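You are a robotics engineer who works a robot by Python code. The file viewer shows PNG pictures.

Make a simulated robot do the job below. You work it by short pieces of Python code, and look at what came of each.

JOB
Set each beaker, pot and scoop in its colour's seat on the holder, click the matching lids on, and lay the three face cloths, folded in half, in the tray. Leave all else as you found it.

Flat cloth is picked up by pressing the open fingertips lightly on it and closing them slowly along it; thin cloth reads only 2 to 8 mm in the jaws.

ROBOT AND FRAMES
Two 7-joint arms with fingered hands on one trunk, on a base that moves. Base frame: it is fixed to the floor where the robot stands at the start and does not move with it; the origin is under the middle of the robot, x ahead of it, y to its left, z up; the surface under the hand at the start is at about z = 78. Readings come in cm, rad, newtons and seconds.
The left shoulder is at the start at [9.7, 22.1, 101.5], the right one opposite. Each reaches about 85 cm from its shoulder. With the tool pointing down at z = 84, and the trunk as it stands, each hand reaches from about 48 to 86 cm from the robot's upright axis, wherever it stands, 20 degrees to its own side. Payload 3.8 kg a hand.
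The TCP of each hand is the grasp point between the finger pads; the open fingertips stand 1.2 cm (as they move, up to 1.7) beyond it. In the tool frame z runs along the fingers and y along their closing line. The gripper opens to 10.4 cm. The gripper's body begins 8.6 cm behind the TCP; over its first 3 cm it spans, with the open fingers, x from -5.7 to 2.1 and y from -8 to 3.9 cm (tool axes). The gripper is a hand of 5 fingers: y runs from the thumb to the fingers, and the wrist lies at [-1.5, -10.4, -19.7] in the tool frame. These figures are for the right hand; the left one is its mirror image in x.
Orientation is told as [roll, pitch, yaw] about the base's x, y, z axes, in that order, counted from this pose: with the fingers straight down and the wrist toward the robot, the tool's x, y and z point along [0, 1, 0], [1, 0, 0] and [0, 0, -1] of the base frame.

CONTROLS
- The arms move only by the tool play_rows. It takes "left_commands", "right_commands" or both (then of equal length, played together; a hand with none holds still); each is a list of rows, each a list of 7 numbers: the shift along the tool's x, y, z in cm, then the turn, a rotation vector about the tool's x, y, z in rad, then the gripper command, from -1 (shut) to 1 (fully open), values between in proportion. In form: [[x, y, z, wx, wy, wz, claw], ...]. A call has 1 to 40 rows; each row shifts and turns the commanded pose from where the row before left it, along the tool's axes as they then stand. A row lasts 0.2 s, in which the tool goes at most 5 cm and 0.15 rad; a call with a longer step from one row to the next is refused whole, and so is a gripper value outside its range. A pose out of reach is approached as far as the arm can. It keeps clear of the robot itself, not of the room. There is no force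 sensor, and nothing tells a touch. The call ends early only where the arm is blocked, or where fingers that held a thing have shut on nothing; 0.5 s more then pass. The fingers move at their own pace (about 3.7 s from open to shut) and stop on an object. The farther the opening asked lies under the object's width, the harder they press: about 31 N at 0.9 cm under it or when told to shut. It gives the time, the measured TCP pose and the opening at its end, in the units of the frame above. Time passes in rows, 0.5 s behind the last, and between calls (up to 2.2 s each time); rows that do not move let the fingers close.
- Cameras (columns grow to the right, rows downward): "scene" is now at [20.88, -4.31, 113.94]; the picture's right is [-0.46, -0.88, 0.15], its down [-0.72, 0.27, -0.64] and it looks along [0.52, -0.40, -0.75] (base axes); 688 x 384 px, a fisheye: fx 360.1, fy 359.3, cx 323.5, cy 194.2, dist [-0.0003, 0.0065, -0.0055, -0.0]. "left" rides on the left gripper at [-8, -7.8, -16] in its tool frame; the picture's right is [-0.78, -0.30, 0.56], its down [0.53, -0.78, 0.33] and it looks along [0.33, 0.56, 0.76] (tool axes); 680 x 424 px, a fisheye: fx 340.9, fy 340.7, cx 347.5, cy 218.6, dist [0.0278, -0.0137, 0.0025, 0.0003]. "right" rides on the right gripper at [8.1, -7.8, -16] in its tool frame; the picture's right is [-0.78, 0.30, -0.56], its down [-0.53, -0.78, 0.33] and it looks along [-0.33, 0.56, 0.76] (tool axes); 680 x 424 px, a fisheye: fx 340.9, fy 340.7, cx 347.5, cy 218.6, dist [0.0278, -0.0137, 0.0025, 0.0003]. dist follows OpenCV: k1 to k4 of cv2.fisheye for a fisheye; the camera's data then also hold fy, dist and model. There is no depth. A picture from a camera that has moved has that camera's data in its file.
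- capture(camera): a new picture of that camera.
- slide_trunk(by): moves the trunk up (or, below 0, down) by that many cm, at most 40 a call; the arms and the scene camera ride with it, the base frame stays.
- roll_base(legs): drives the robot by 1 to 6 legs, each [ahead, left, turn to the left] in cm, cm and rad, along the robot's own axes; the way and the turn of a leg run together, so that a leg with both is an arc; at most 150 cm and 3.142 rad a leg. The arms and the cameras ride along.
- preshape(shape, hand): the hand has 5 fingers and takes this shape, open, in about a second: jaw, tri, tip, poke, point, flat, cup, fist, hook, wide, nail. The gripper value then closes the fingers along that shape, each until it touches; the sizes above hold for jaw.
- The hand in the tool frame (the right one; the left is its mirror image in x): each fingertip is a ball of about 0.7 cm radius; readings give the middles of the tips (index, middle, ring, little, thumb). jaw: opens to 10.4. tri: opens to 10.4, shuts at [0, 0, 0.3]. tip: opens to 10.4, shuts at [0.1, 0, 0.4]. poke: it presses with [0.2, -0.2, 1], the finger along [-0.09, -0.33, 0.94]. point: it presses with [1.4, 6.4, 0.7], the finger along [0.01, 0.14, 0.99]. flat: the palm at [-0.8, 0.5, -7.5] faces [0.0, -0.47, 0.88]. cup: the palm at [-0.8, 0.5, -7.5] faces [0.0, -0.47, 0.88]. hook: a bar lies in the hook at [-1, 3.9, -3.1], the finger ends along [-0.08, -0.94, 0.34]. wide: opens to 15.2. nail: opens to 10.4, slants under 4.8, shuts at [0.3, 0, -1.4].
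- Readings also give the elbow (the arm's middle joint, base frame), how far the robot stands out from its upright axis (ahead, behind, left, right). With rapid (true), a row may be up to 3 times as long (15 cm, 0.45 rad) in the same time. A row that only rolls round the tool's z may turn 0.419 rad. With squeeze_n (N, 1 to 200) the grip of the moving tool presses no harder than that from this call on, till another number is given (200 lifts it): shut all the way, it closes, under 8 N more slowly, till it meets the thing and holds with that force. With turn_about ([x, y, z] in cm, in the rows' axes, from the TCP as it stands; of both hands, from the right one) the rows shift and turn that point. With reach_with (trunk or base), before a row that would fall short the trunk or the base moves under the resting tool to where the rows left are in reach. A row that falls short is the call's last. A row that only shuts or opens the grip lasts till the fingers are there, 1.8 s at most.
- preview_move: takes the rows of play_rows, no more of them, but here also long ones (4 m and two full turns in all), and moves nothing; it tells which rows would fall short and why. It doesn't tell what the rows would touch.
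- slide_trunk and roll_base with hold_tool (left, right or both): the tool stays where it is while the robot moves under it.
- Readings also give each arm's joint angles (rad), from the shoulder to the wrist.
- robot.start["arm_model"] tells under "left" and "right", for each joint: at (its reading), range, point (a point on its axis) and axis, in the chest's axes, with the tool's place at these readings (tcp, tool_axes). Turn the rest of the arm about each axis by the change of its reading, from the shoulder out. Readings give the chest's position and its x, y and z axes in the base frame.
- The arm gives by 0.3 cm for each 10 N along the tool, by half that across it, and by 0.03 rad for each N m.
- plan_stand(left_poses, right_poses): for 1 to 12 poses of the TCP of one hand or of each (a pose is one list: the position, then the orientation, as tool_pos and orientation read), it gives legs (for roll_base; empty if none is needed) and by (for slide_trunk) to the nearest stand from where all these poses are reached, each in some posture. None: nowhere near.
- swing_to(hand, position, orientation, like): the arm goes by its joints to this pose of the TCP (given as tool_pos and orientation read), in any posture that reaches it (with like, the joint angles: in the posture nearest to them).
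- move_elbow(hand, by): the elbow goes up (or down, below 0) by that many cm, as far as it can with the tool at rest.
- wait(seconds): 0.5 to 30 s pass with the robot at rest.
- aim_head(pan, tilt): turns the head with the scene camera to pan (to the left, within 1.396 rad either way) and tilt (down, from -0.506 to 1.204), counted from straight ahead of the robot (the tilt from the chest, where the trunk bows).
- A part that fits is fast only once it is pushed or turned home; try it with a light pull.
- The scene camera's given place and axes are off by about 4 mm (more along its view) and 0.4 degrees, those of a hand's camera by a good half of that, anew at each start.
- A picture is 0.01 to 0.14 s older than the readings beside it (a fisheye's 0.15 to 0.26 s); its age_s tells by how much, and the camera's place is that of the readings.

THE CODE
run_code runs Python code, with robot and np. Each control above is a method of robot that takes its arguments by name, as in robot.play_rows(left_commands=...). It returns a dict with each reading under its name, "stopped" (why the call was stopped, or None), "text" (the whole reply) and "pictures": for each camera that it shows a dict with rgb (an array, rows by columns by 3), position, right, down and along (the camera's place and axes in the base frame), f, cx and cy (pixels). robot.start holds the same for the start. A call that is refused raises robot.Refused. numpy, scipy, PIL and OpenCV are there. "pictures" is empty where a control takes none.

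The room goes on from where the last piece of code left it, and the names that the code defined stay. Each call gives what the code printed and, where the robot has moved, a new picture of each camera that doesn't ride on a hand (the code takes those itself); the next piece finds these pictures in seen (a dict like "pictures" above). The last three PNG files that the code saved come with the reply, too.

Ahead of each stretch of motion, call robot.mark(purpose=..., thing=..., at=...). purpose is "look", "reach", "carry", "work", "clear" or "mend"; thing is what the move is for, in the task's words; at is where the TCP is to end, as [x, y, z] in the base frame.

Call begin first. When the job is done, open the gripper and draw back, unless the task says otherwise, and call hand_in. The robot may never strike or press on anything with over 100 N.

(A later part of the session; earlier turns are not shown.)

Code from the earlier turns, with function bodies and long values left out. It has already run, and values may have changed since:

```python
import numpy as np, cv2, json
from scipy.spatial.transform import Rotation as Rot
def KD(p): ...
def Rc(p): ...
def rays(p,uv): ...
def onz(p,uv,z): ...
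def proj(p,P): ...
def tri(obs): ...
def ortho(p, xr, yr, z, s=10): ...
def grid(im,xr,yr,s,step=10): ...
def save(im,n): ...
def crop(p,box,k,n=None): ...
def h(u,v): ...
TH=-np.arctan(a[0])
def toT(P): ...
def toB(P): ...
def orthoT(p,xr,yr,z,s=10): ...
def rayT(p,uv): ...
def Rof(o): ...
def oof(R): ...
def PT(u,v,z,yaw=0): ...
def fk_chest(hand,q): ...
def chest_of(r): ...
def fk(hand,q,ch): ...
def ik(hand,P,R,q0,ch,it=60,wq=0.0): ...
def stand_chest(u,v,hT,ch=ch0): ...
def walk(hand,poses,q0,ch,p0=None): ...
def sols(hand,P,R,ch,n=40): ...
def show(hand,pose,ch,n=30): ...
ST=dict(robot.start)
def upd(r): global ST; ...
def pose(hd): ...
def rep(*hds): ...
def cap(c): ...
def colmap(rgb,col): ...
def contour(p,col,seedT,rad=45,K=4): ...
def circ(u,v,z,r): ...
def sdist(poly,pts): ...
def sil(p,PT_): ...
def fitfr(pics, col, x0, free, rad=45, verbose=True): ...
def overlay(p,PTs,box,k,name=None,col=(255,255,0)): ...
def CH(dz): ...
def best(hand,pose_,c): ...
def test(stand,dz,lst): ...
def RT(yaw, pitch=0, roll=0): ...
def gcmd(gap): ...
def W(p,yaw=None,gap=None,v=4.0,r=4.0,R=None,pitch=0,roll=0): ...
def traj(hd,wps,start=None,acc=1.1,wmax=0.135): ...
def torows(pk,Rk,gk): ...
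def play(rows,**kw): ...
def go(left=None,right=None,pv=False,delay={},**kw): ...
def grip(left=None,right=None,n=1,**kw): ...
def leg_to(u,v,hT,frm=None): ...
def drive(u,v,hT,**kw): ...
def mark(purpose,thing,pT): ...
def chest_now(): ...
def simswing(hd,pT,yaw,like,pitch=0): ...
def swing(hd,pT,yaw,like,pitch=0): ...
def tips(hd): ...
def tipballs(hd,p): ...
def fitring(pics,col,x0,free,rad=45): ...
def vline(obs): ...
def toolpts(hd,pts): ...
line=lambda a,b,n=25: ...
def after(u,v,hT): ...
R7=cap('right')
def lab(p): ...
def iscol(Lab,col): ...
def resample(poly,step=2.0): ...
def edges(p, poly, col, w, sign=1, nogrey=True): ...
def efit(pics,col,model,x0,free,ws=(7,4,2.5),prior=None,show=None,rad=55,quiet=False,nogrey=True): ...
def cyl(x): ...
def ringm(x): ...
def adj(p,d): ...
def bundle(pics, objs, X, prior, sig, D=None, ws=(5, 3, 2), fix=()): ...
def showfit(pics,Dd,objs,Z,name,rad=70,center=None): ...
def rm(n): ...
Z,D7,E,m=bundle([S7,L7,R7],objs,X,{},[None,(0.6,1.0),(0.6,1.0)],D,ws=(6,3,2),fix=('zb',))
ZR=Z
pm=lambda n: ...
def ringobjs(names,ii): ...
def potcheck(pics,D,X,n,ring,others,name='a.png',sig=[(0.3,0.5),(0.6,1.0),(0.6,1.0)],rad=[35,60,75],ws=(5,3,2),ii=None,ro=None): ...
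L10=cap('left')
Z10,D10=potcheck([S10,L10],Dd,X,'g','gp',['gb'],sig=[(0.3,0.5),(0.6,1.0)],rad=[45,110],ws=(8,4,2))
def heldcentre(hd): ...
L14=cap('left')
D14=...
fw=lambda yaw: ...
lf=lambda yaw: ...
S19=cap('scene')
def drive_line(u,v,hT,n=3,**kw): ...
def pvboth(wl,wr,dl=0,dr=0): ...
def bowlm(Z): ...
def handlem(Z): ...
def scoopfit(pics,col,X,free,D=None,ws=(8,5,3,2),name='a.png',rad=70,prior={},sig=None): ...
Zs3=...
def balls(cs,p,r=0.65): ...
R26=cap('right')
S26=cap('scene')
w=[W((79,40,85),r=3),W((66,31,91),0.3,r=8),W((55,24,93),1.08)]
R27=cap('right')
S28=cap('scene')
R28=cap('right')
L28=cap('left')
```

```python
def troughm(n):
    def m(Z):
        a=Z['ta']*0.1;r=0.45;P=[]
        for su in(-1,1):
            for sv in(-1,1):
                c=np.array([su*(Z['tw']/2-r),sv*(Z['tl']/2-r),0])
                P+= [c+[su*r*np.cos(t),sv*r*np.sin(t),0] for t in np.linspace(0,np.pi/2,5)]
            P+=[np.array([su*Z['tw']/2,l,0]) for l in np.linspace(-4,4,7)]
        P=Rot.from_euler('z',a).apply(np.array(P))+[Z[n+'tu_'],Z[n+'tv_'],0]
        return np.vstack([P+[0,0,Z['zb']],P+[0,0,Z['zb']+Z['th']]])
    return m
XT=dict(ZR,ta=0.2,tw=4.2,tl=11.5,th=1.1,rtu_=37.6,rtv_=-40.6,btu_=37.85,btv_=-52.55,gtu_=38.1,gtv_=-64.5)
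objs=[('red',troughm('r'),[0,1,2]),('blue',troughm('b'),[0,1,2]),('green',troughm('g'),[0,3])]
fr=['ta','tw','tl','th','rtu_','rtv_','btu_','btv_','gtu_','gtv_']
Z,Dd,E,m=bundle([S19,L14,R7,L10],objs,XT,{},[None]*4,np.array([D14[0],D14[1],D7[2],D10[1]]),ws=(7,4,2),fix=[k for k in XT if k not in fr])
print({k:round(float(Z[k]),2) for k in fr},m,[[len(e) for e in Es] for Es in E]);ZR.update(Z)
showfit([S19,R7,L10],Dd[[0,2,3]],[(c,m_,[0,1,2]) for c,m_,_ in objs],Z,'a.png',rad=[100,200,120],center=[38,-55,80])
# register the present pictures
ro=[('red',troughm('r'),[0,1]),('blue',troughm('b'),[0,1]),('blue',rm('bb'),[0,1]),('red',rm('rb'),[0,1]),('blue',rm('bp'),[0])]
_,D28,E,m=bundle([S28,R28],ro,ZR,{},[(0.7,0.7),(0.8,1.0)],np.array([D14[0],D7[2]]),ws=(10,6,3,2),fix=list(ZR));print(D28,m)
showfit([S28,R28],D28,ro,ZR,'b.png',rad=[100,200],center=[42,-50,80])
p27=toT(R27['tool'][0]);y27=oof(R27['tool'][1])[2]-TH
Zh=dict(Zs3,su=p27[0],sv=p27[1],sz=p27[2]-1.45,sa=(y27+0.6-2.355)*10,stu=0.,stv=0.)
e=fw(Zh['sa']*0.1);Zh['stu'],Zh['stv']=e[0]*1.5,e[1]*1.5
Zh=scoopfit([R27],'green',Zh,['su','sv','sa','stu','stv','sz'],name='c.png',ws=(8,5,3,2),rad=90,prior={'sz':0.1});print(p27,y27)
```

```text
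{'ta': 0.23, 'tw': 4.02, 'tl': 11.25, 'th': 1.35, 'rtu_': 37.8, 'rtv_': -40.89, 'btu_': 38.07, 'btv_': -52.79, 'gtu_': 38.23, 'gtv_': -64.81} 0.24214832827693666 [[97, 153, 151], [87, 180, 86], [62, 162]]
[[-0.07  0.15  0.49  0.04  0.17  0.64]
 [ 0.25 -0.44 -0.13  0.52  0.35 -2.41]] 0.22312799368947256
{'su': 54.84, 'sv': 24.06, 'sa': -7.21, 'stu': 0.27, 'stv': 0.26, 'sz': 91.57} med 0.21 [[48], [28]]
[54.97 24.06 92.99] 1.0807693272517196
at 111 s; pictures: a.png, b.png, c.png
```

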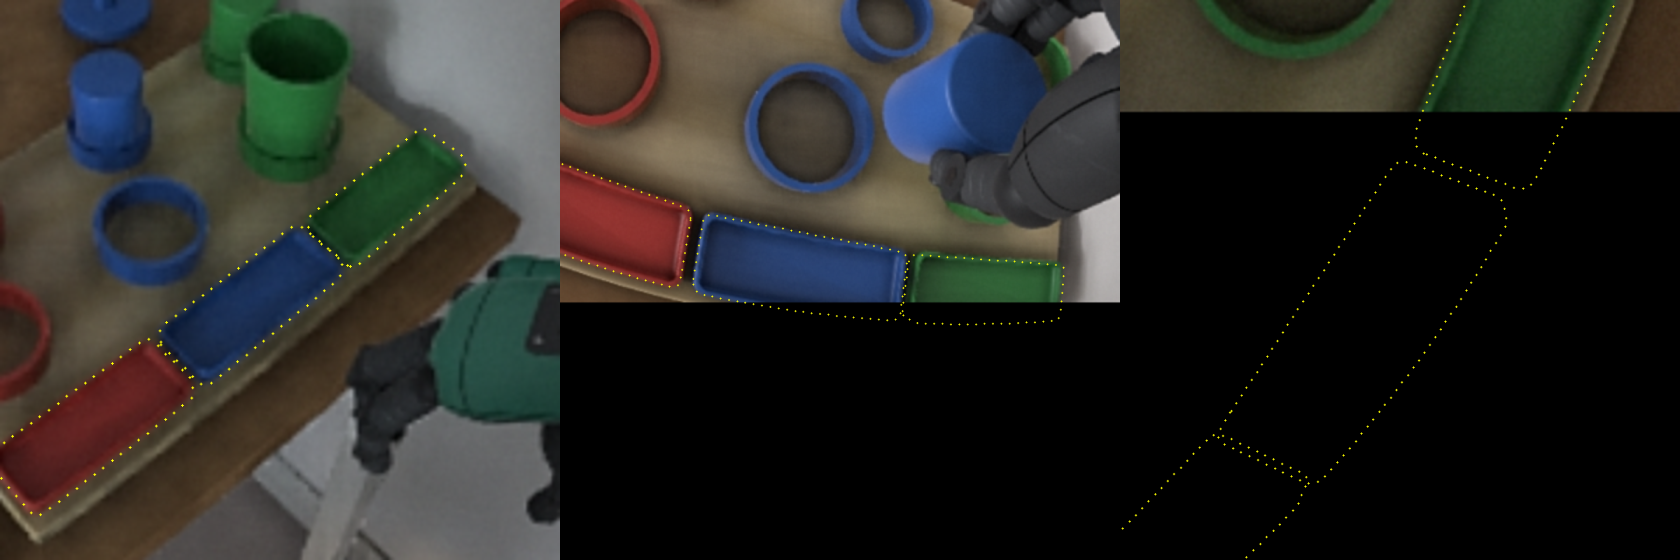

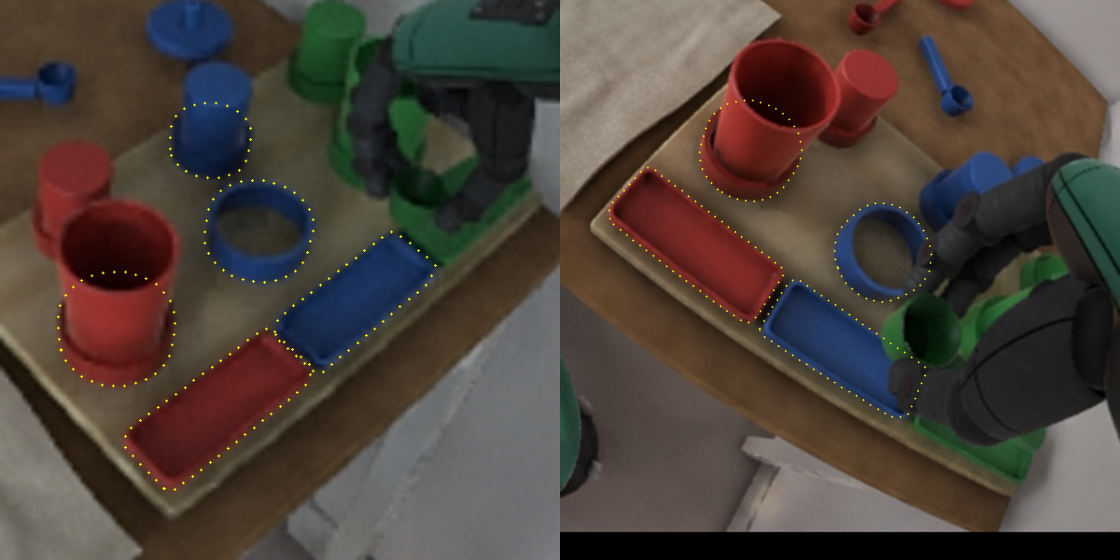

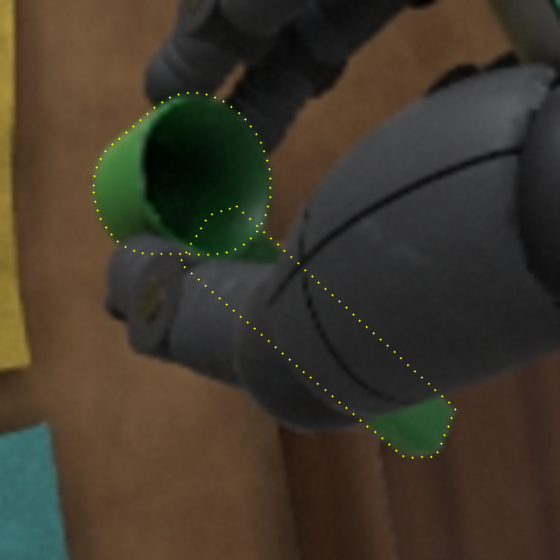

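```python
def told(P,p,d):
    Rz=Rot.from_rotvec(np.array(d[3:6])*0.01);o=np.array(p['position'])
    return toT(o+Rz.inv().apply(toB(P)-o-toB(d[:3])))
def held_tool(Z,p):
    t,R=p['tool'];return R.T@(toB([Z['su'],Z['sv'],Z['sz']])-t)
hb=held_tool(Zh,R27);print(hb)
T0=told([38.15,-61.29,80.65],R28,D28[1]);print(T0)
Rp=RT(0.21,0.05);tg=T0-toT(Rp@hb);print(tg)
mark('carry','green scoop',tg+[0,0,-0.3])
w=[W(tg+[-1.2,0,7],R=Rp,r=3),W(tg+[-0.2,0,0.9],v=1.5)]
go(right=w,pv=True);go(right=w);rep('right')
S29=cap('scene');R29=cap('right')
save(np.hstack([crop(R29,(230,170,510,424),3),cv2.resize(crop(S29,(360,110,490,240),6),(762,762))]),'a.png')
```

```text
[ 0.12 -0.06  1.42]
[ 38.47 -60.68  80.89]
[ 38.48 -60.8   82.31]
right 10 every row is in reach
right fingertips at the last pose, as now bent (base frame): [[10.1, -70.9, 82.9], [9.8, -72.6, 83.0], [6.8, -73.6, 89.6], [6.4, -74.7, 90.1], [6.3, -70.9, 82.8]]
t 113.3 base T [  8.37 -10.69] -0.347 chest z 117.0 out [52.0, 38.0, 56.0, 57.0]
right T [ 38.23 -60.8   83.19] rpy -0.004 -0.050 0.208 gap 2.24 elbow [ -2.48 -61.52 116.11] q [ 0.56  1.6  -0.88  1.91  1.74 -0.48 -0.43]
at 113 s; pictures: scene, a.png
```

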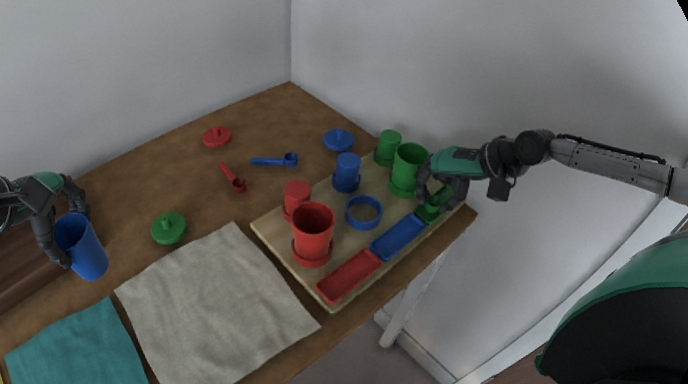

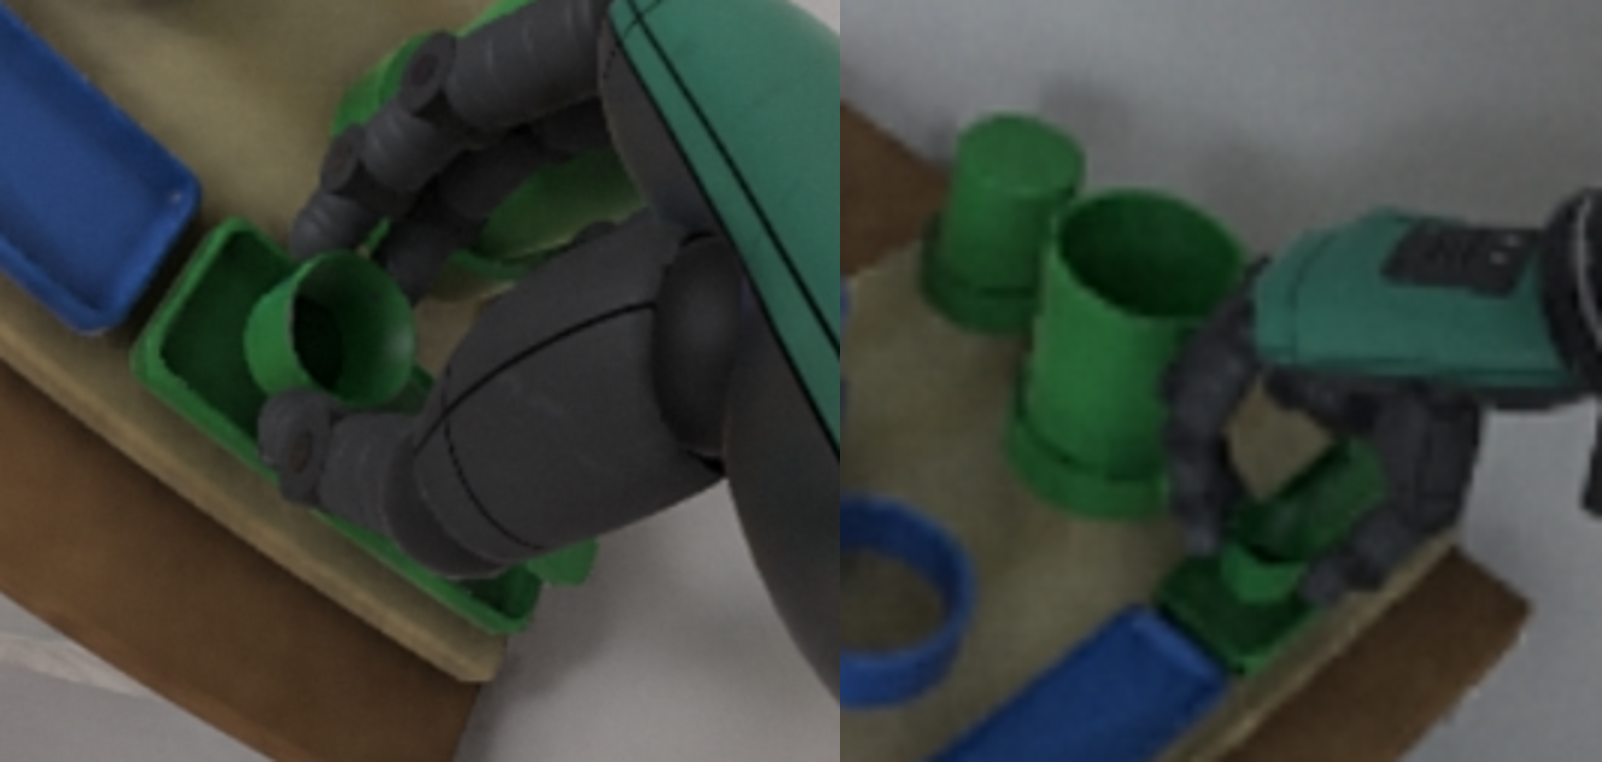

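```python
ro=[('green',troughm('g'),[0,1]),('blue',troughm('b'),[0,1]),('blue',rm('bb'),[0,1]),('red',troughm('r'),[0,1])]
_,D29,E,m=bundle([S29,R29],ro,ZR,{},[(0.7,0.7),(0.8,1.0)],D28,ws=(6,3,2),fix=list(ZR));print(D29,m,[[len(e) for e in Es] for Es in E])
def scoop_pts(Z,p):
    t,R=p['tool'];return [(toB(f(Z))-t)@R for f in (bowlm,handlem)]
HP=scoop_pts(Zh,R27)
def scoop_scene(HP,p,d):
    t,R=p['tool'];Rz=Rot.from_rotvec(np.array(d[3:6])*0.01);o=np.array(p['position'])
    return [toT(o+toB(d[:3])+Rz.apply(t+P@R.T-o)) for P in HP]
def rel_trough(Ps,n):
    c=np.array([ZR[n+'tu_'],ZR[n+'tv_'],ZR['zb']+ZR['th']]);Rz=Rot.from_euler('z',-ZR['ta']*0.1)
    print('bowl foot',Rz.apply(Ps[0][:48].mean(0)-c),'bowl rim',Rz.apply(Ps[0][48:].mean(0)-c),'handle end foot',Rz.apply(Ps[1][[-4,-2]].mean(0)-c),' inner half size 1.7 x 5.3')
Ps=scoop_scene(HP,R29,D29[1]);rel_trough(Ps,'g')
showfit([S29,R29],D29,ro[:2]+[('green',lambda Z:Ps[0],[0,1]),('green',lambda Z:Ps[1],[0,1])],ZR,'a.png',rad=[40,100],center=[38.2,-64,81])
```

```text
[[-0.04  0.17  0.43 -0.04  0.23  0.49]
 [ 0.14 -0.45  0.1   0.22  1.83 -2.97]] 0.23220075697777412 [[25, 96], [78, 219], [56, 105], [89, 163]]
bowl foot [-0.28  3.28  1.08] bowl rim [-0.27  3.26  3.06] handle end foot [-0.91 -5.13  1.01]  inner half size 1.7 x 5.3
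at 113 s; pictures: a.png
```

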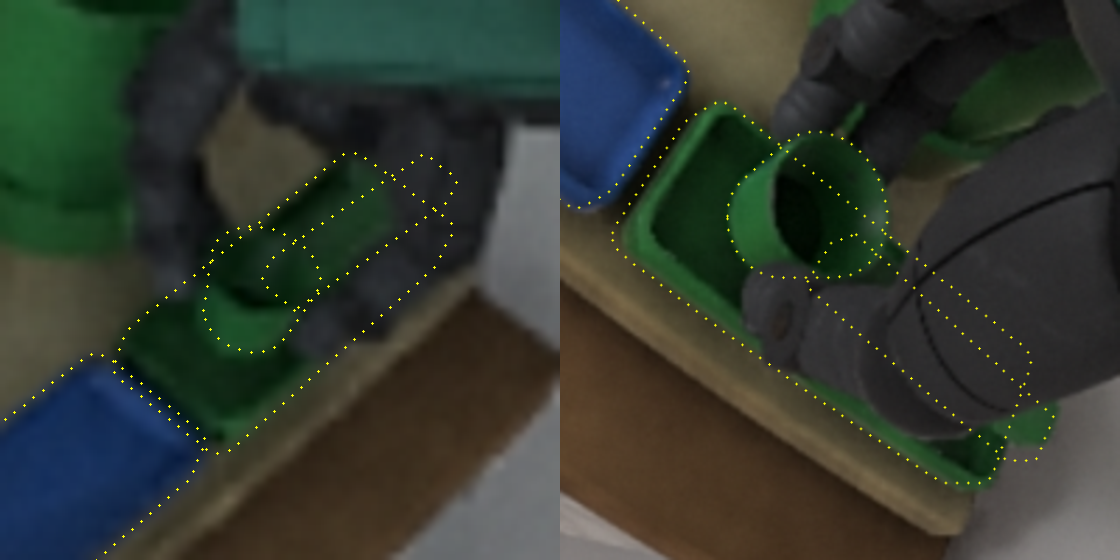

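```python
p=toT(pose('right')[0])
go(right=[W(p+[0.3,0.33,-0.6],v=0.7,r=0.3),W(p+[0.3,0.33,-1.58],v=0.6)]);rep('right')
R30=cap('right');rel_trough(scoop_scene(HP,R30,D29[1]),'g')
mark('clear','green scoop',p+[-1,0,9])
grip(right=3.7)
R31=cap('right')
save(np.hstack([crop(R30,(230,170,510,424),3),crop(R31,(230,170,510,424),3)]),'a.png')
SCr=dict(Zs3);
Zb=scoopfit([adj(S28,D28[0]),adj(R28,D28[1])],'blue',dict(SCr,su=66,sv=-50,sz=78,sa=8.9),['su','sv','sa'],ws=(7,4,2),name='b.png',rad=45)
Zr_=scoopfit([adj(S28,D28[0]),adj(R28,D28[1])],'red',dict(SCr,su=66.2,sv=-38,sz=78,sa=0),['su','sv','sa'],ws=(7,4,2),name='c.png',rad=45)
```

```text
!! off right [ 0.09 -0.    0.41]
t 114.2 base T [  8.37 -10.69] -0.347 chest z 117.01 out [52.0, 38.0, 56.0, 57.0]
right T [ 38.62 -60.47  82.02] rpy -0.005 -0.052 0.208 gap 2.31 elbow [ -2.02 -61.51 115.  ] q [ 0.55  1.56 -0.88  1.89  1.69 -0.48 -0.4 ]
bowl foot [ 0.12  3.6  -0.09] bowl rim [0.12 3.58 1.89] handle end foot [-0.52 -4.81 -0.15]  inner half size 1.7 x 5.3
{'su': 66.1, 'sv': -50.15, 'sa': 8.76} med 0.22 [[20, 31], [36, 46]]
{'su': 66.27, 'sv': -37.68, 'sa': -0.12} med 0.23 [[9, 22], [26, 26]]
at 116 s; pictures: scene, a.png, b.png, c.png
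```

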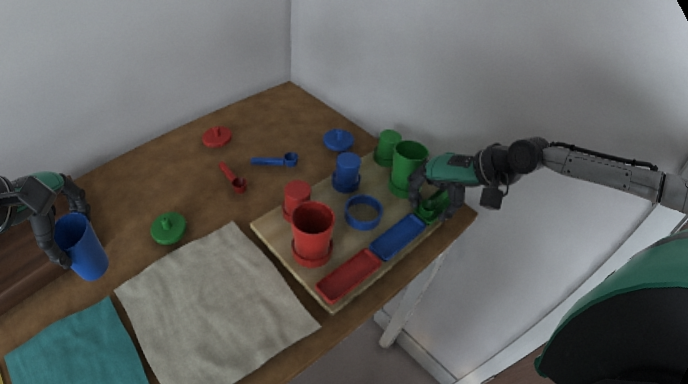

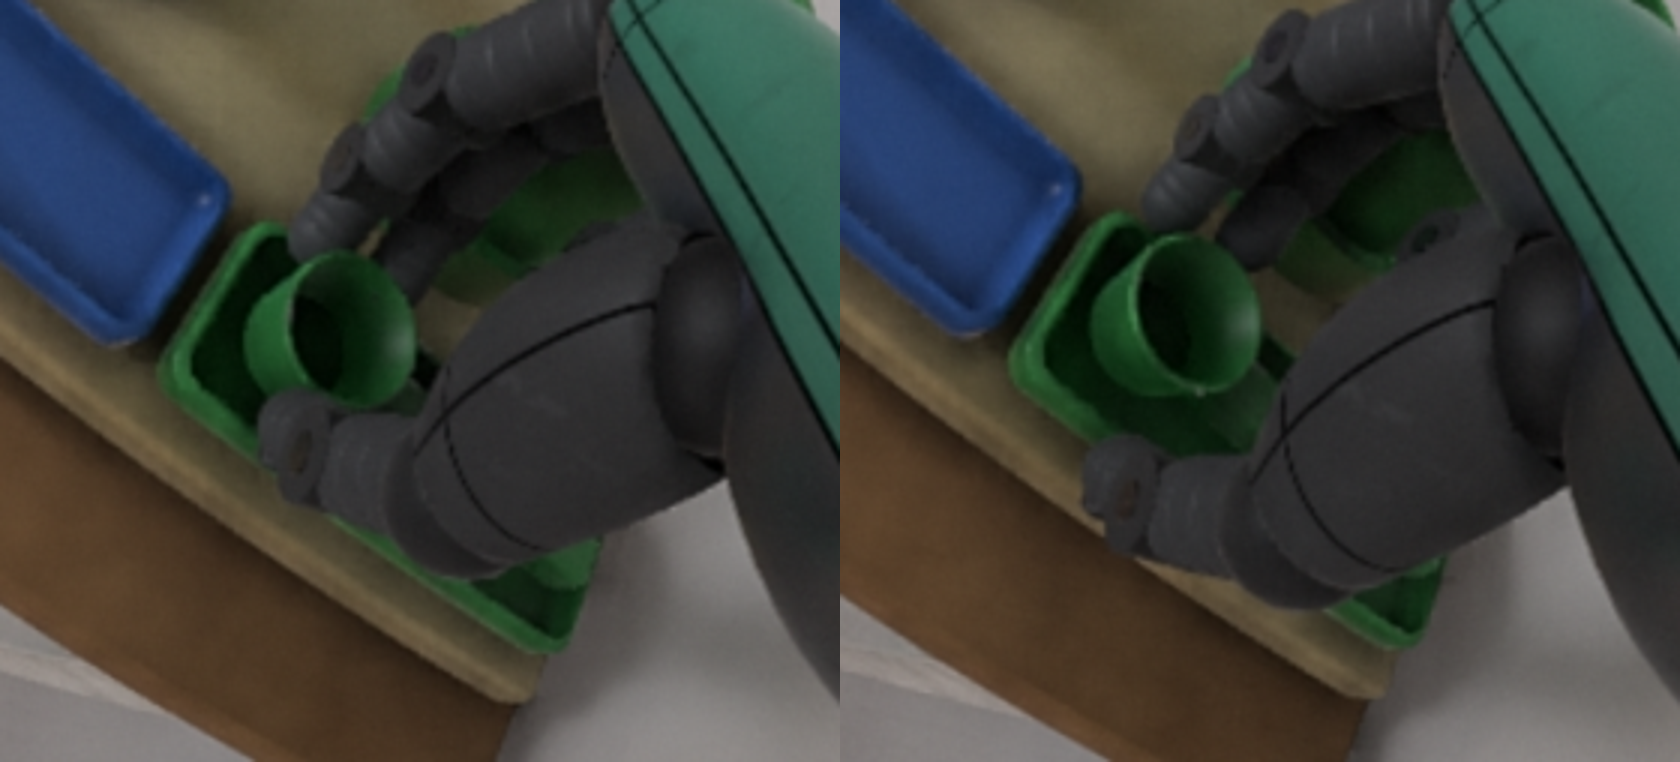

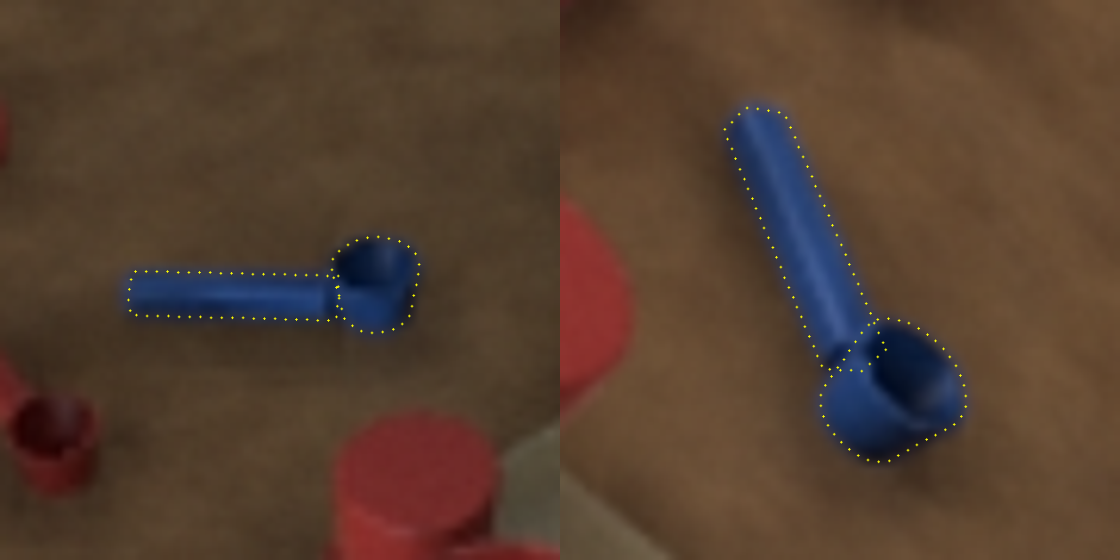

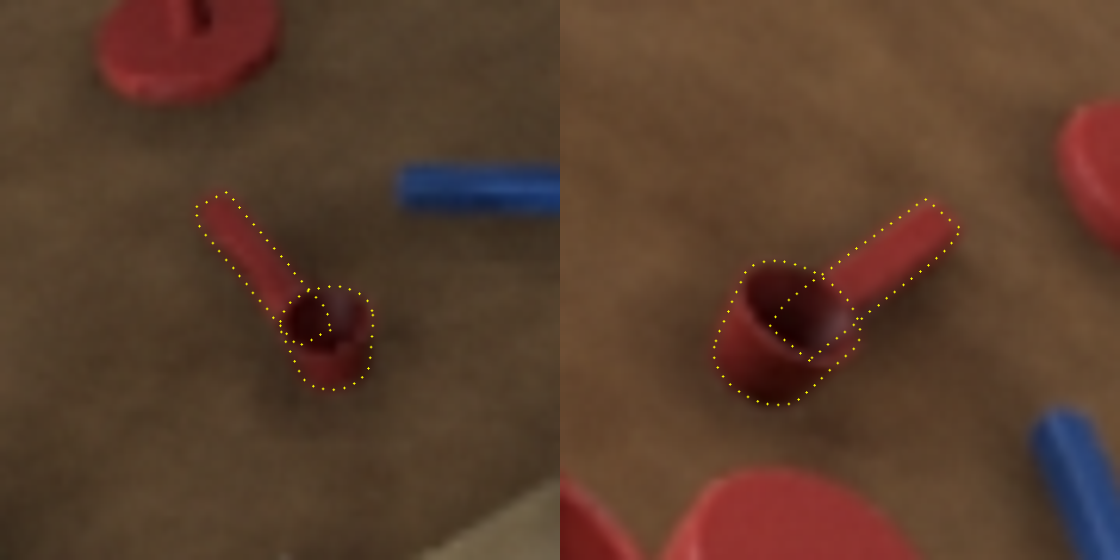

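```python
p=toT(pose('right')[0])
mark('reach','blue scoop',(66.1,-49.6,80.4))
w=[W(p+[-0.3,0,3],r=1.5),W(p+[-1,1,10.5],0.1,r=3),W((56,-53,92),-0.45,5.0,r=7),W((66.1,-49.6,84),-0.65)]
go(right=w,pv=True);go(right=w);rep('right')
R32=cap('right');S32=cap('scene')
Zb1=scoopfit([R32],'blue',dict(Zb,su=66.1,sv=-49.6,sz=78.6,sa=9.0),['su','sv','sa'],ws=(7,4,2),name='a.png',rad=90)
Zb2=scoopfit([R32],'blue',Zb1,['su','sv','sa','sz'],ws=(3,2),name='a.png',rad=90)
crop(S32,(370,130,490,250),7,'b.png');
```

```text
right 14 every row is in reach
right fingertips at the last pose, as now bent (base frame): [[40.1, -75.0, 83.5], [38.6, -76.1, 83.5], [35.6, -73.7, 89.7], [34.6, -74.1, 90.3], [36.9, -70.8, 83.7]]
t 119.2 base T [  8.37 -10.69] -0.347 chest z 116.99 out [74.0, 38.0, 56.0, 40.0]
right T [ 66.14 -49.53  83.94] rpy 0.000 0.000 -0.644 gap 4.82 elbow [ 24.4  -50.06 101.88] q [ 1.07  0.4  -0.92  1.22  0.41 -1.28  0.94]
{'su': 66.01, 'sv': -49.51, 'sa': 9.07} med 0.22 [[65], [116]]
{'su': 65.96, 'sv': -49.29, 'sa': 9.04, 'sz': 79.01} med 0.16 [[67], [123]]
at 119 s; pictures: scene, a.png, b.png
```

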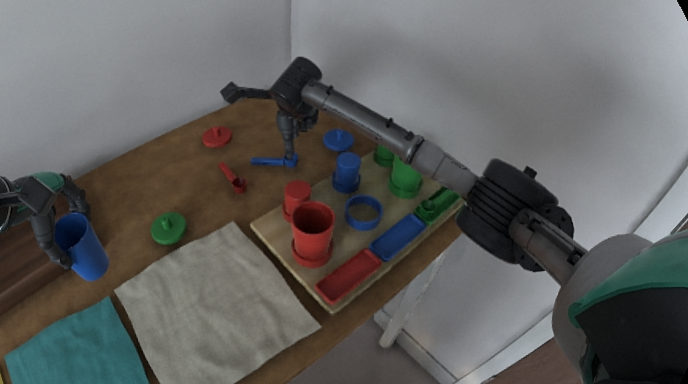

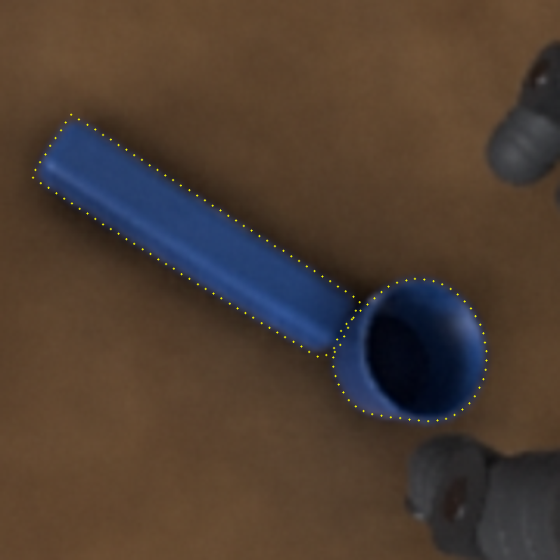

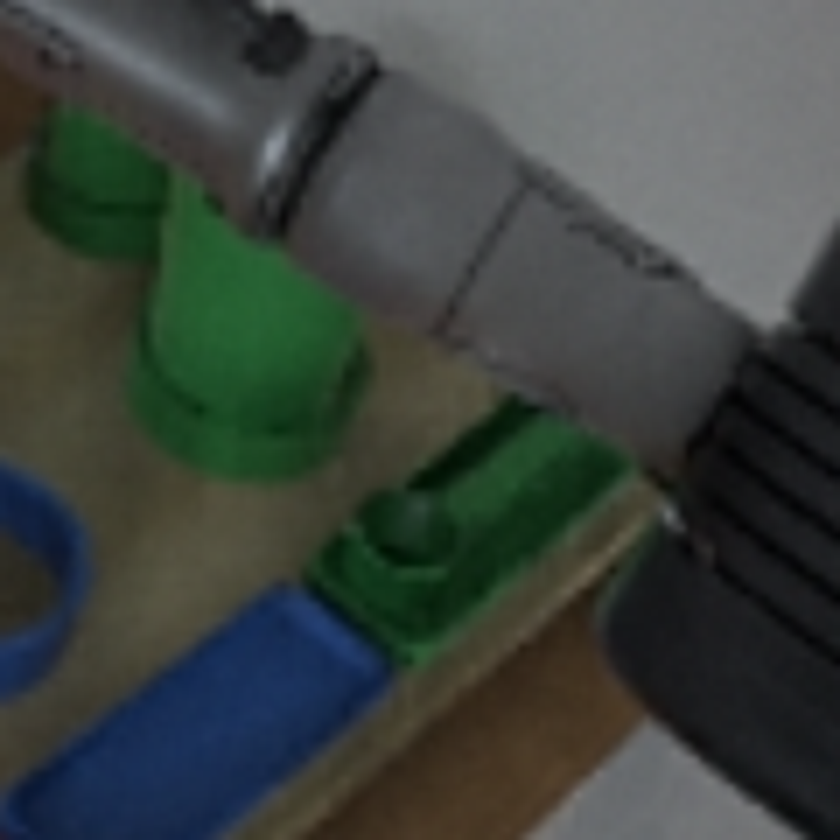

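```python
go(right=[W(np.array([65.98,-49.37,80.6])+0.05*fw(-0.65),v=1.3)])
grip(right=0,squeeze_n=5);rep('right');print(ST['right_fingertips'],heldcentre('right'))
assert 1.6<ST['right_finger_gap']<2.8
R33=cap('right');p=toT(pose('right')[0])
Zb3=scoopfit([R33],'blue',dict(Zb2,stu=0.,stv=0.),['su','sv','sa','sz'],ws=(5,3,2),name='a.png',rad=90)
hb=held_tool(Zb3,R33);rel=Zb3['sa']*0.1-(ST['right_orientation'][2]-TH);print(hb,rel)
yawp=1.571+0.047-rel;Rp=RT(yawp,0.0)
T0=told([38.07+3.5*0.023,-52.79-3.52,80.65],R29,D29[1]);tg=T0-toT(Rp@hb);print(tg,yawp)
mark('carry','blue scoop',tg+[0,0,-0.3])
w=[W(p+[0,0,12],r=5),W((48,-53,93),-0.15,r=6),W(tg+[-1.0,0,10],R=Rp,r=3),W(tg+[-0.1,0,0.9],v=1.8)]
go(right=w,pv=True);go(right=w);rep('right')
S34=cap('scene');R34=cap('right')
ro=[('green',troughm('g'),[0,1]),('blue',troughm('b'),[0,1]),('blue',rm('bb'),[0,1]),('red',troughm('r'),[0,1])]
_,D34,E,m=bundle([S34,R34],ro,ZR,{},[(0.7,0.7),(0.8,1.0)],D29,ws=(6,3,2),fix=list(ZR));print(D34,m)
HP=scoop_pts(Zb3,R33);Ps=scoop_scene(HP,R34,D34[1]);rel_trough(Ps,'b')
showfit([S34,R34],D34,ro[1:2]+[('green',lambda Z:Ps[0],[0,1]),('green',lambda Z:Ps[1],[0,1])],ZR,'b.png',rad=[45,100],center=[38.1,-53,81])
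```

```text
t 122.3 base T [  8.37 -10.69] -0.347 chest z 117.1 out [72.0, 38.0, 56.0, 39.0]
right T [ 65.94 -49.4   80.55] rpy 0.002 0.002 -0.644 gap 2.28 elbow [ 24.16 -49.53 101.21] q [ 1.04  0.39 -0.96  1.17  0.39 -1.2   0.96]
[[0.89, 1.71, 0.42], [-0.92, 1.87, 0.38], [-2.53, -0.7, -5.91], [-3.59, -0.79, -6.5], [0.05, -2.03, 0.38]] (array([-0.17, -0.02]), np.float64(2.0272493357083055))
{'su': 65.93, 'sv': -49.25, 'sa': 9.46, 'sz': 78.98} med 0.04 [[31], [139]]
[ 0.11 -0.1   1.57] 1.5903326338052879
[ 38.46 -55.56  82.29] 0.027667366194711995
right 18 every row is in reach
right fingertips at the last pose, as now bent (base frame): [[12.5, -66.5, 82.9], [11.9, -68.2, 82.9], [9.0, -68.6, 89.2], [8.4, -69.6, 89.8], [8.8, -65.8, 83.0]]
t 126.4 base T [  8.37 -10.69] -0.347 chest z 116.98 out [52.0, 38.0, 56.0, 58.0]
right T [ 38.34 -55.43  83.21] rpy 0.002 0.003 0.021 gap 2.18 elbow [ -2.16 -61.46 115.51] q [ 0.43  1.58 -0.74  2.12  1.11 -0.58  0.37]
[[-0.08  0.1   0.32 -0.09  0.17  0.67]
 [ 0.34 -0.5  -0.15  0.57  1.64 -2.2 ]] 0.22119647322863892
bowl foot [-0.04 -3.23  0.72] bowl rim [-0.01 -3.22  2.7 ] handle end foot [-0.    5.21  0.71]  inner half size 1.7 x 5.3
at 126 s; pictures: scene, a.png, b.png
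```

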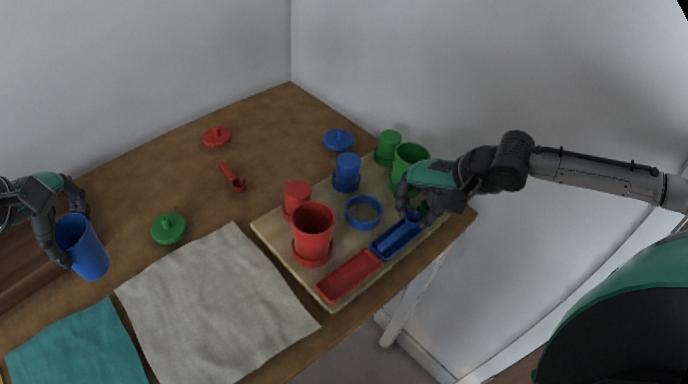

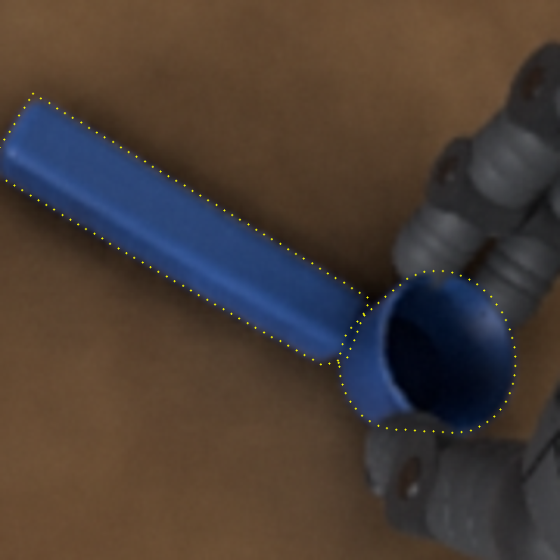

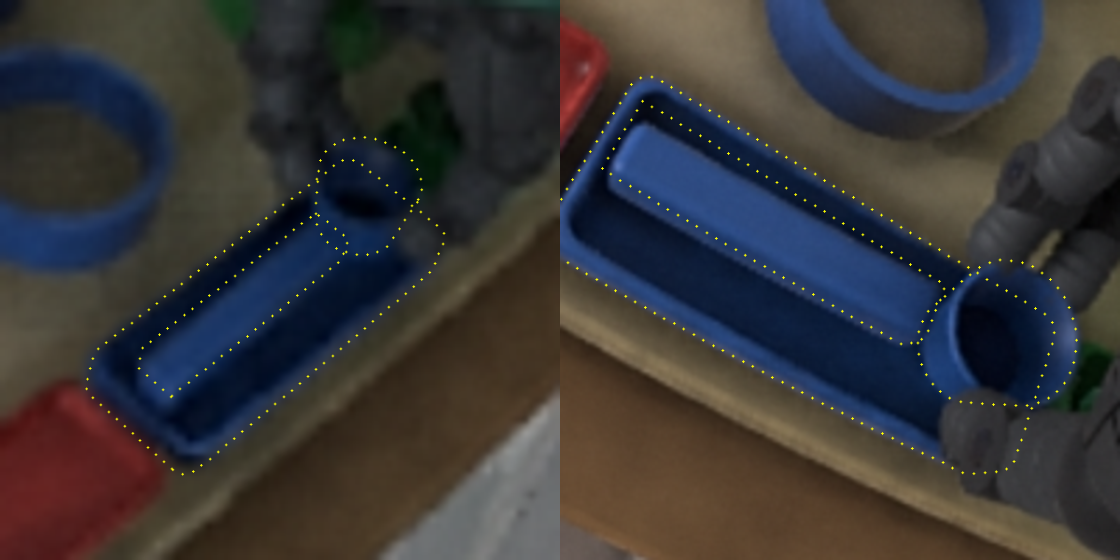

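```python
p=toT(pose('right')[0])
go(right=[W(p+[0.03,-0.35,-0.25],v=0.6,r=0.2),W(p+[0.03,-0.35,-1.1],v=0.6)]);rep('right')
R35=cap('right')
mark('clear','blue scoop',p+[-1,0,9])
grip(right=3.7)
R36=cap('right')
save(np.hstack([crop(R35,(170,170,450,400),3),crop(R36,(170,170,450,400),3)]),'a.png')
p=toT(pose('right')[0])
mark('reach','red scoop',(66.15,-37.0,80.6))
w=[W(p+[-0.3,0,3],r=1.5),W(p+[-0.5,1,10.5],0.0,r=3),W((56,-43,92.5),-0.8,5.0,r=7),W((66.15,-37.0,87.5),-1.15,r=2),W((66.15,-37.0,84),-1.2)]
go(right=w,pv=True)
```

```text
t 127.3 base T [  8.38 -10.69] -0.347 chest z 116.98 out [52.0, 38.0, 56.0, 58.0]
right T [ 38.44 -55.81  82.23] rpy 0.002 0.003 0.021 gap 2.18 elbow [ -2.   -61.52 114.9 ] q [ 0.42  1.56 -0.75  2.09  1.1  -0.57  0.36]
right 16 every row is in reach
right fingertips at the last pose, as now bent (base frame): [[44.3, -64.4, 83.6], [42.5, -64.3, 83.6], [41.1, -61.1, 89.7], [39.9, -61.0, 90.3], [43.8, -59.2, 83.6]]
at 129 s; pictures: scene, a.png
```

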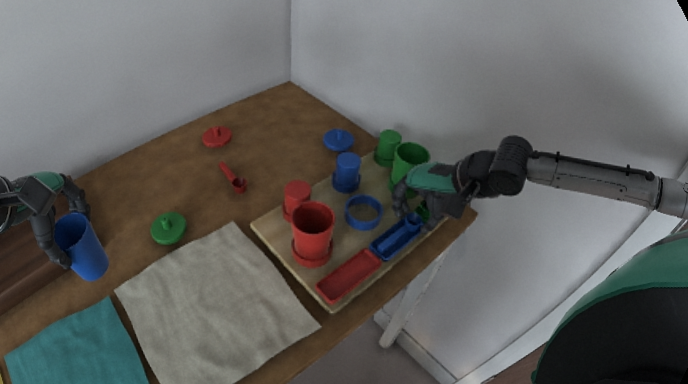

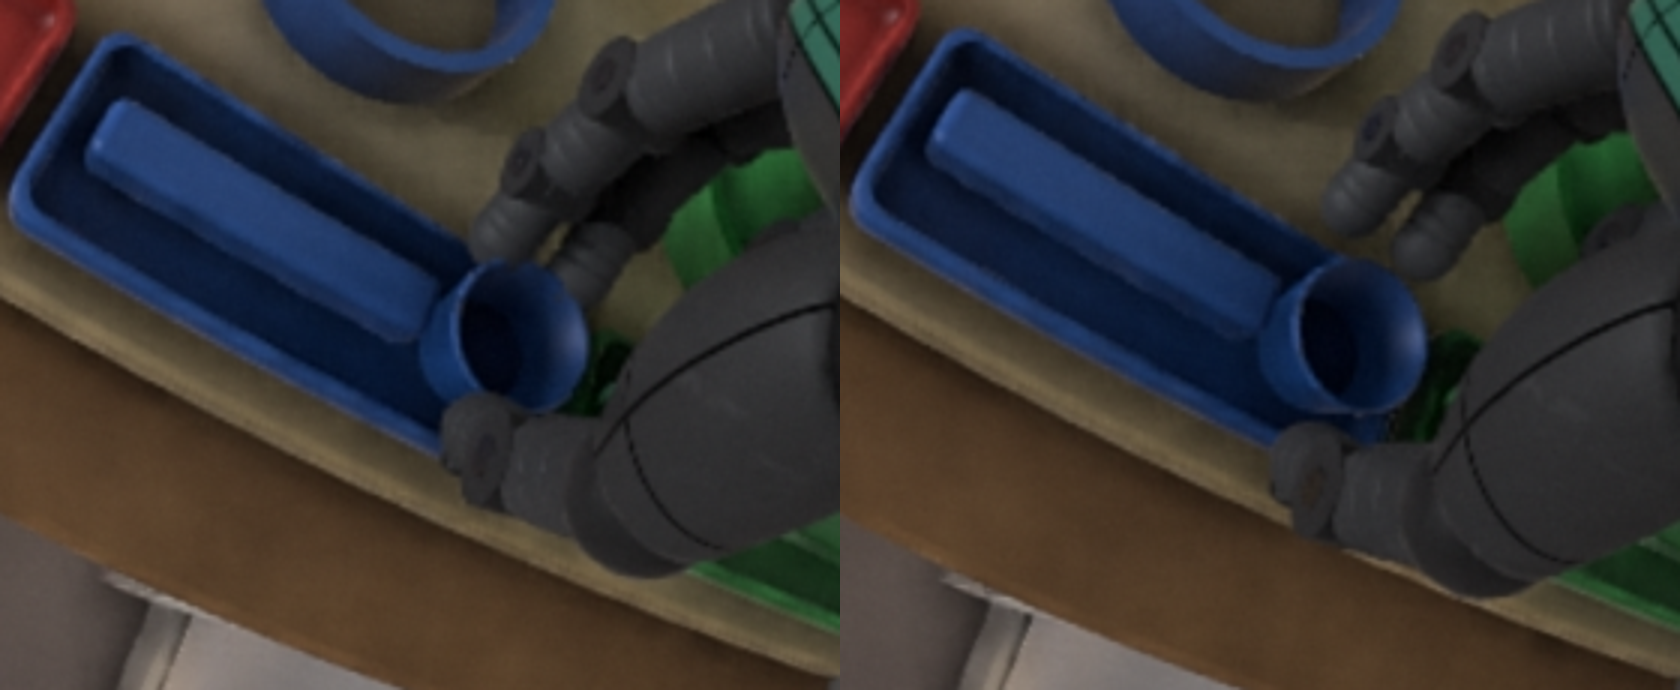

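```python
go(right=w);rep('right')
R37=cap('right')
Zr1=scoopfit([R37],'red',dict(Zr_,su=66.1,sv=-36.9,sz=78.9,sa=0.15),['su','sv','sa'],ws=(7,4,2),name='a.png',rad=90)
Zr2=scoopfit([R37],'red',Zr1,['su','sv','sa','sz'],ws=(3,2),name='a.png',rad=90)
print(best('right',(38.1,-43.8,82.2,0.4),chest_now()),best('right',(37,-44,92,0.4),chest_now()),best('right',(35,-44,88,0.4),chest_now()))
```

```text
t 132.7 base T [  8.38 -10.69] -0.347 chest z 116.99 out [68.0, 38.0, 56.0, 32.0]
right T [ 66.12 -36.9   83.93] rpy -0.003 0.000 -1.197 gap 4.75 elbow [ 30.32 -39.71 102.41] q [ 1.13  0.   -0.99  1.    0.14 -1.69  1.56]
{'su': 65.98, 'sv': -36.97, 'sa': -0.07} med 0.23 [[67], [120]]
{'su': 65.99, 'sv': -36.95, 'sa': -0.07, 'sz': 78.95} med 0.23 [[67], [122]]
(np.float64(0.2593033433076508), array([-0.04,  1.11, -0.19,  2.25,  1.04, -0.95, -0.08]), array([ -2.76, -57.68, 102.64])) (np.float64(0.11560719219717663), array([-0.03,  1.12,  0.1 ,  2.4 ,  1.23, -1.21, -0.04]), array([ -2.73, -58.25, 103.67])) (np.float64(0.0950283039311195), array([-0.32,  1.17,  0.21,  2.42,  1.18, -1.03, -0.07]), array([ -5.78, -57.91, 105.44]))
at 133 s; pictures: scene, a.png
```

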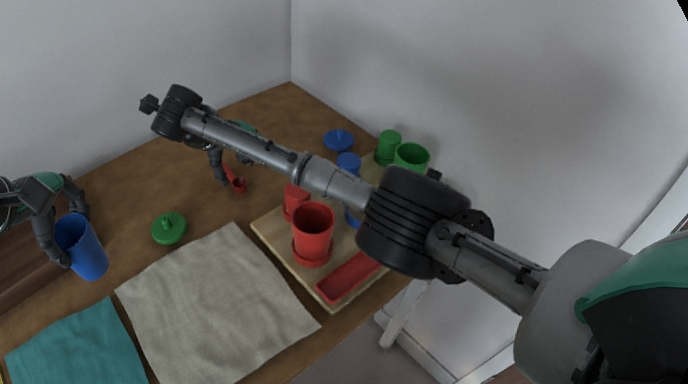

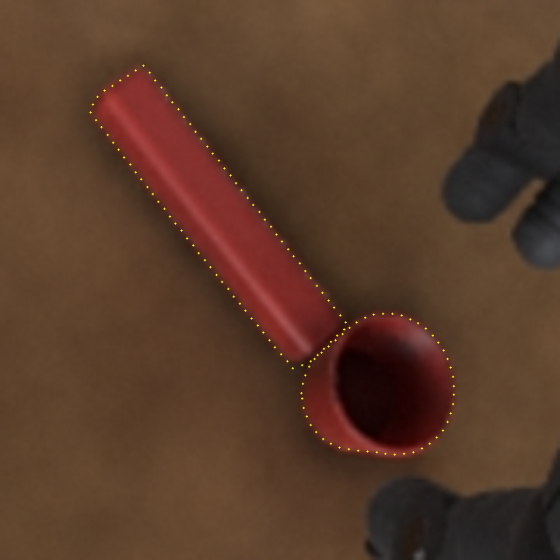

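```python
go(right=[W(np.array([65.99,-36.96,80.55])+0.05*fw(-1.2),v=1.3)])
grip(right=0,squeeze_n=5);rep('right');print(ST['right_fingertips'],heldcentre('right'))
assert 1.6<ST['right_finger_gap']<2.8
R38=cap('right');p=toT(pose('right')[0])
Zr3=scoopfit([R38],'red',dict(Zr2,stu=0.,stv=0.),['su','sv','sa','sz'],ws=(5,3,2),name='a.png',rad=90)
hb=held_tool(Zr3,R38);rel=Zr3['sa']*0.1-(ST['right_orientation'][2]-TH);print(hb,rel)
yawp=1.571+0.047-rel-0.02;Rp=RT(yawp,0.0)
T0=told([37.8+3.5*0.023,-40.89-3.55,80.65],R34,D34[1]);tg=T0-toT(Rp@hb);print(tg,yawp)
mark('carry','red scoop',tg+[0,0,-0.1])
w=[W(p+[0,0,12],r=5),W((50,-43,93),-0.2,r=6),W(tg+[-0.5,0,10],R=Rp,r=2.5),W(tg+[-0.1,0,1.2],v=1.8)]
go(right=w,pv=True);go(right=w);rep('right')
S39=cap('scene');R39=cap('right')
ro=[('red',troughm('r'),[0,1]),('red',rm('rb'),[0,1]),('blue',troughm('b'),[0]),('green',troughm('g'),[0]),('blue',rm('bb'),[0])]
_,D39,E,m=bundle([S39,R39],ro,ZR,{},[(0.7,0.7),(0.8,1.0)],D34,ws=(6,3,2),fix=list(ZR));print(D39,m)
HP=scoop_pts(Zr3,R38);Ps=scoop_scene(HP,R39,D39[1]);rel_trough(Ps,'r')
showfit([S39,R39],D39,ro[:2]+[('green',lambda Z:Ps[0],[0,1]),('green',lambda Z:Ps[1],[0,1])],ZR,'b.png',rad=[55,110],center=[38.1,-41,81])
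```

```text
t 135.5 base T [  8.37 -10.69] -0.347 chest z 116.99 out [67.0, 38.0, 56.0, 32.0]
right T [ 65.97 -37.03  80.54] rpy -0.003 0.000 -1.197 gap 2.05 elbow [ 29.8  -39.07 101.4 ] q [ 1.09 -0.01 -1.    0.94  0.12 -1.62  1.58]
[[0.9, 1.79, 0.58], [-0.84, 1.91, 0.41], [-2.46, -0.78, -5.9], [-3.58, -0.81, -6.57], [0.03, -1.9, 0.3]] (array([-0.09,  0.08]), np.float64(1.9801814228849448))
{'su': 66.02, 'sv': -37.0, 'sa': 0.02, 'sz': 78.96} med 0.23 [[39], [135]]
[ 0.07 -0.01  1.58] 1.1988905606349431
[ 37.81 -43.81  82.52] 0.3991094393650567
right 22 every row is in reach
right fingertips at the last pose, as now bent (base frame): [[16.9, -55.0, 83.2], [16.9, -56.8, 83.3], [14.2, -58.3, 89.6], [14.0, -59.3, 90.2], [13.1, -55.7, 83.4]]
t 140.4 base T [  8.37 -10.69] -0.347 chest z 116.95 out [52.0, 38.0, 56.0, 58.0]
right T [ 37.64 -43.82  83.62] rpy 0.002 -0.002 0.398 gap 2.08 elbow [ -0.86 -61.4  111.7 ] q [ 0.42  1.44 -0.72  2.29  1.12 -0.7   0.12]
[[ 0.02  0.1   0.17 -0.1   0.09  0.38]
 [ 0.09 -0.44  0.06  0.82  1.03 -1.46]] 0.22207890858021023
bowl foot [-0.47 -3.39  1.3 ] bowl rim [-0.45 -3.4   3.29] handle end foot [-0.37  5.04  1.38]  inner half size 1.7 x 5.3
at 140 s; pictures: scene, a.png, b.png
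```

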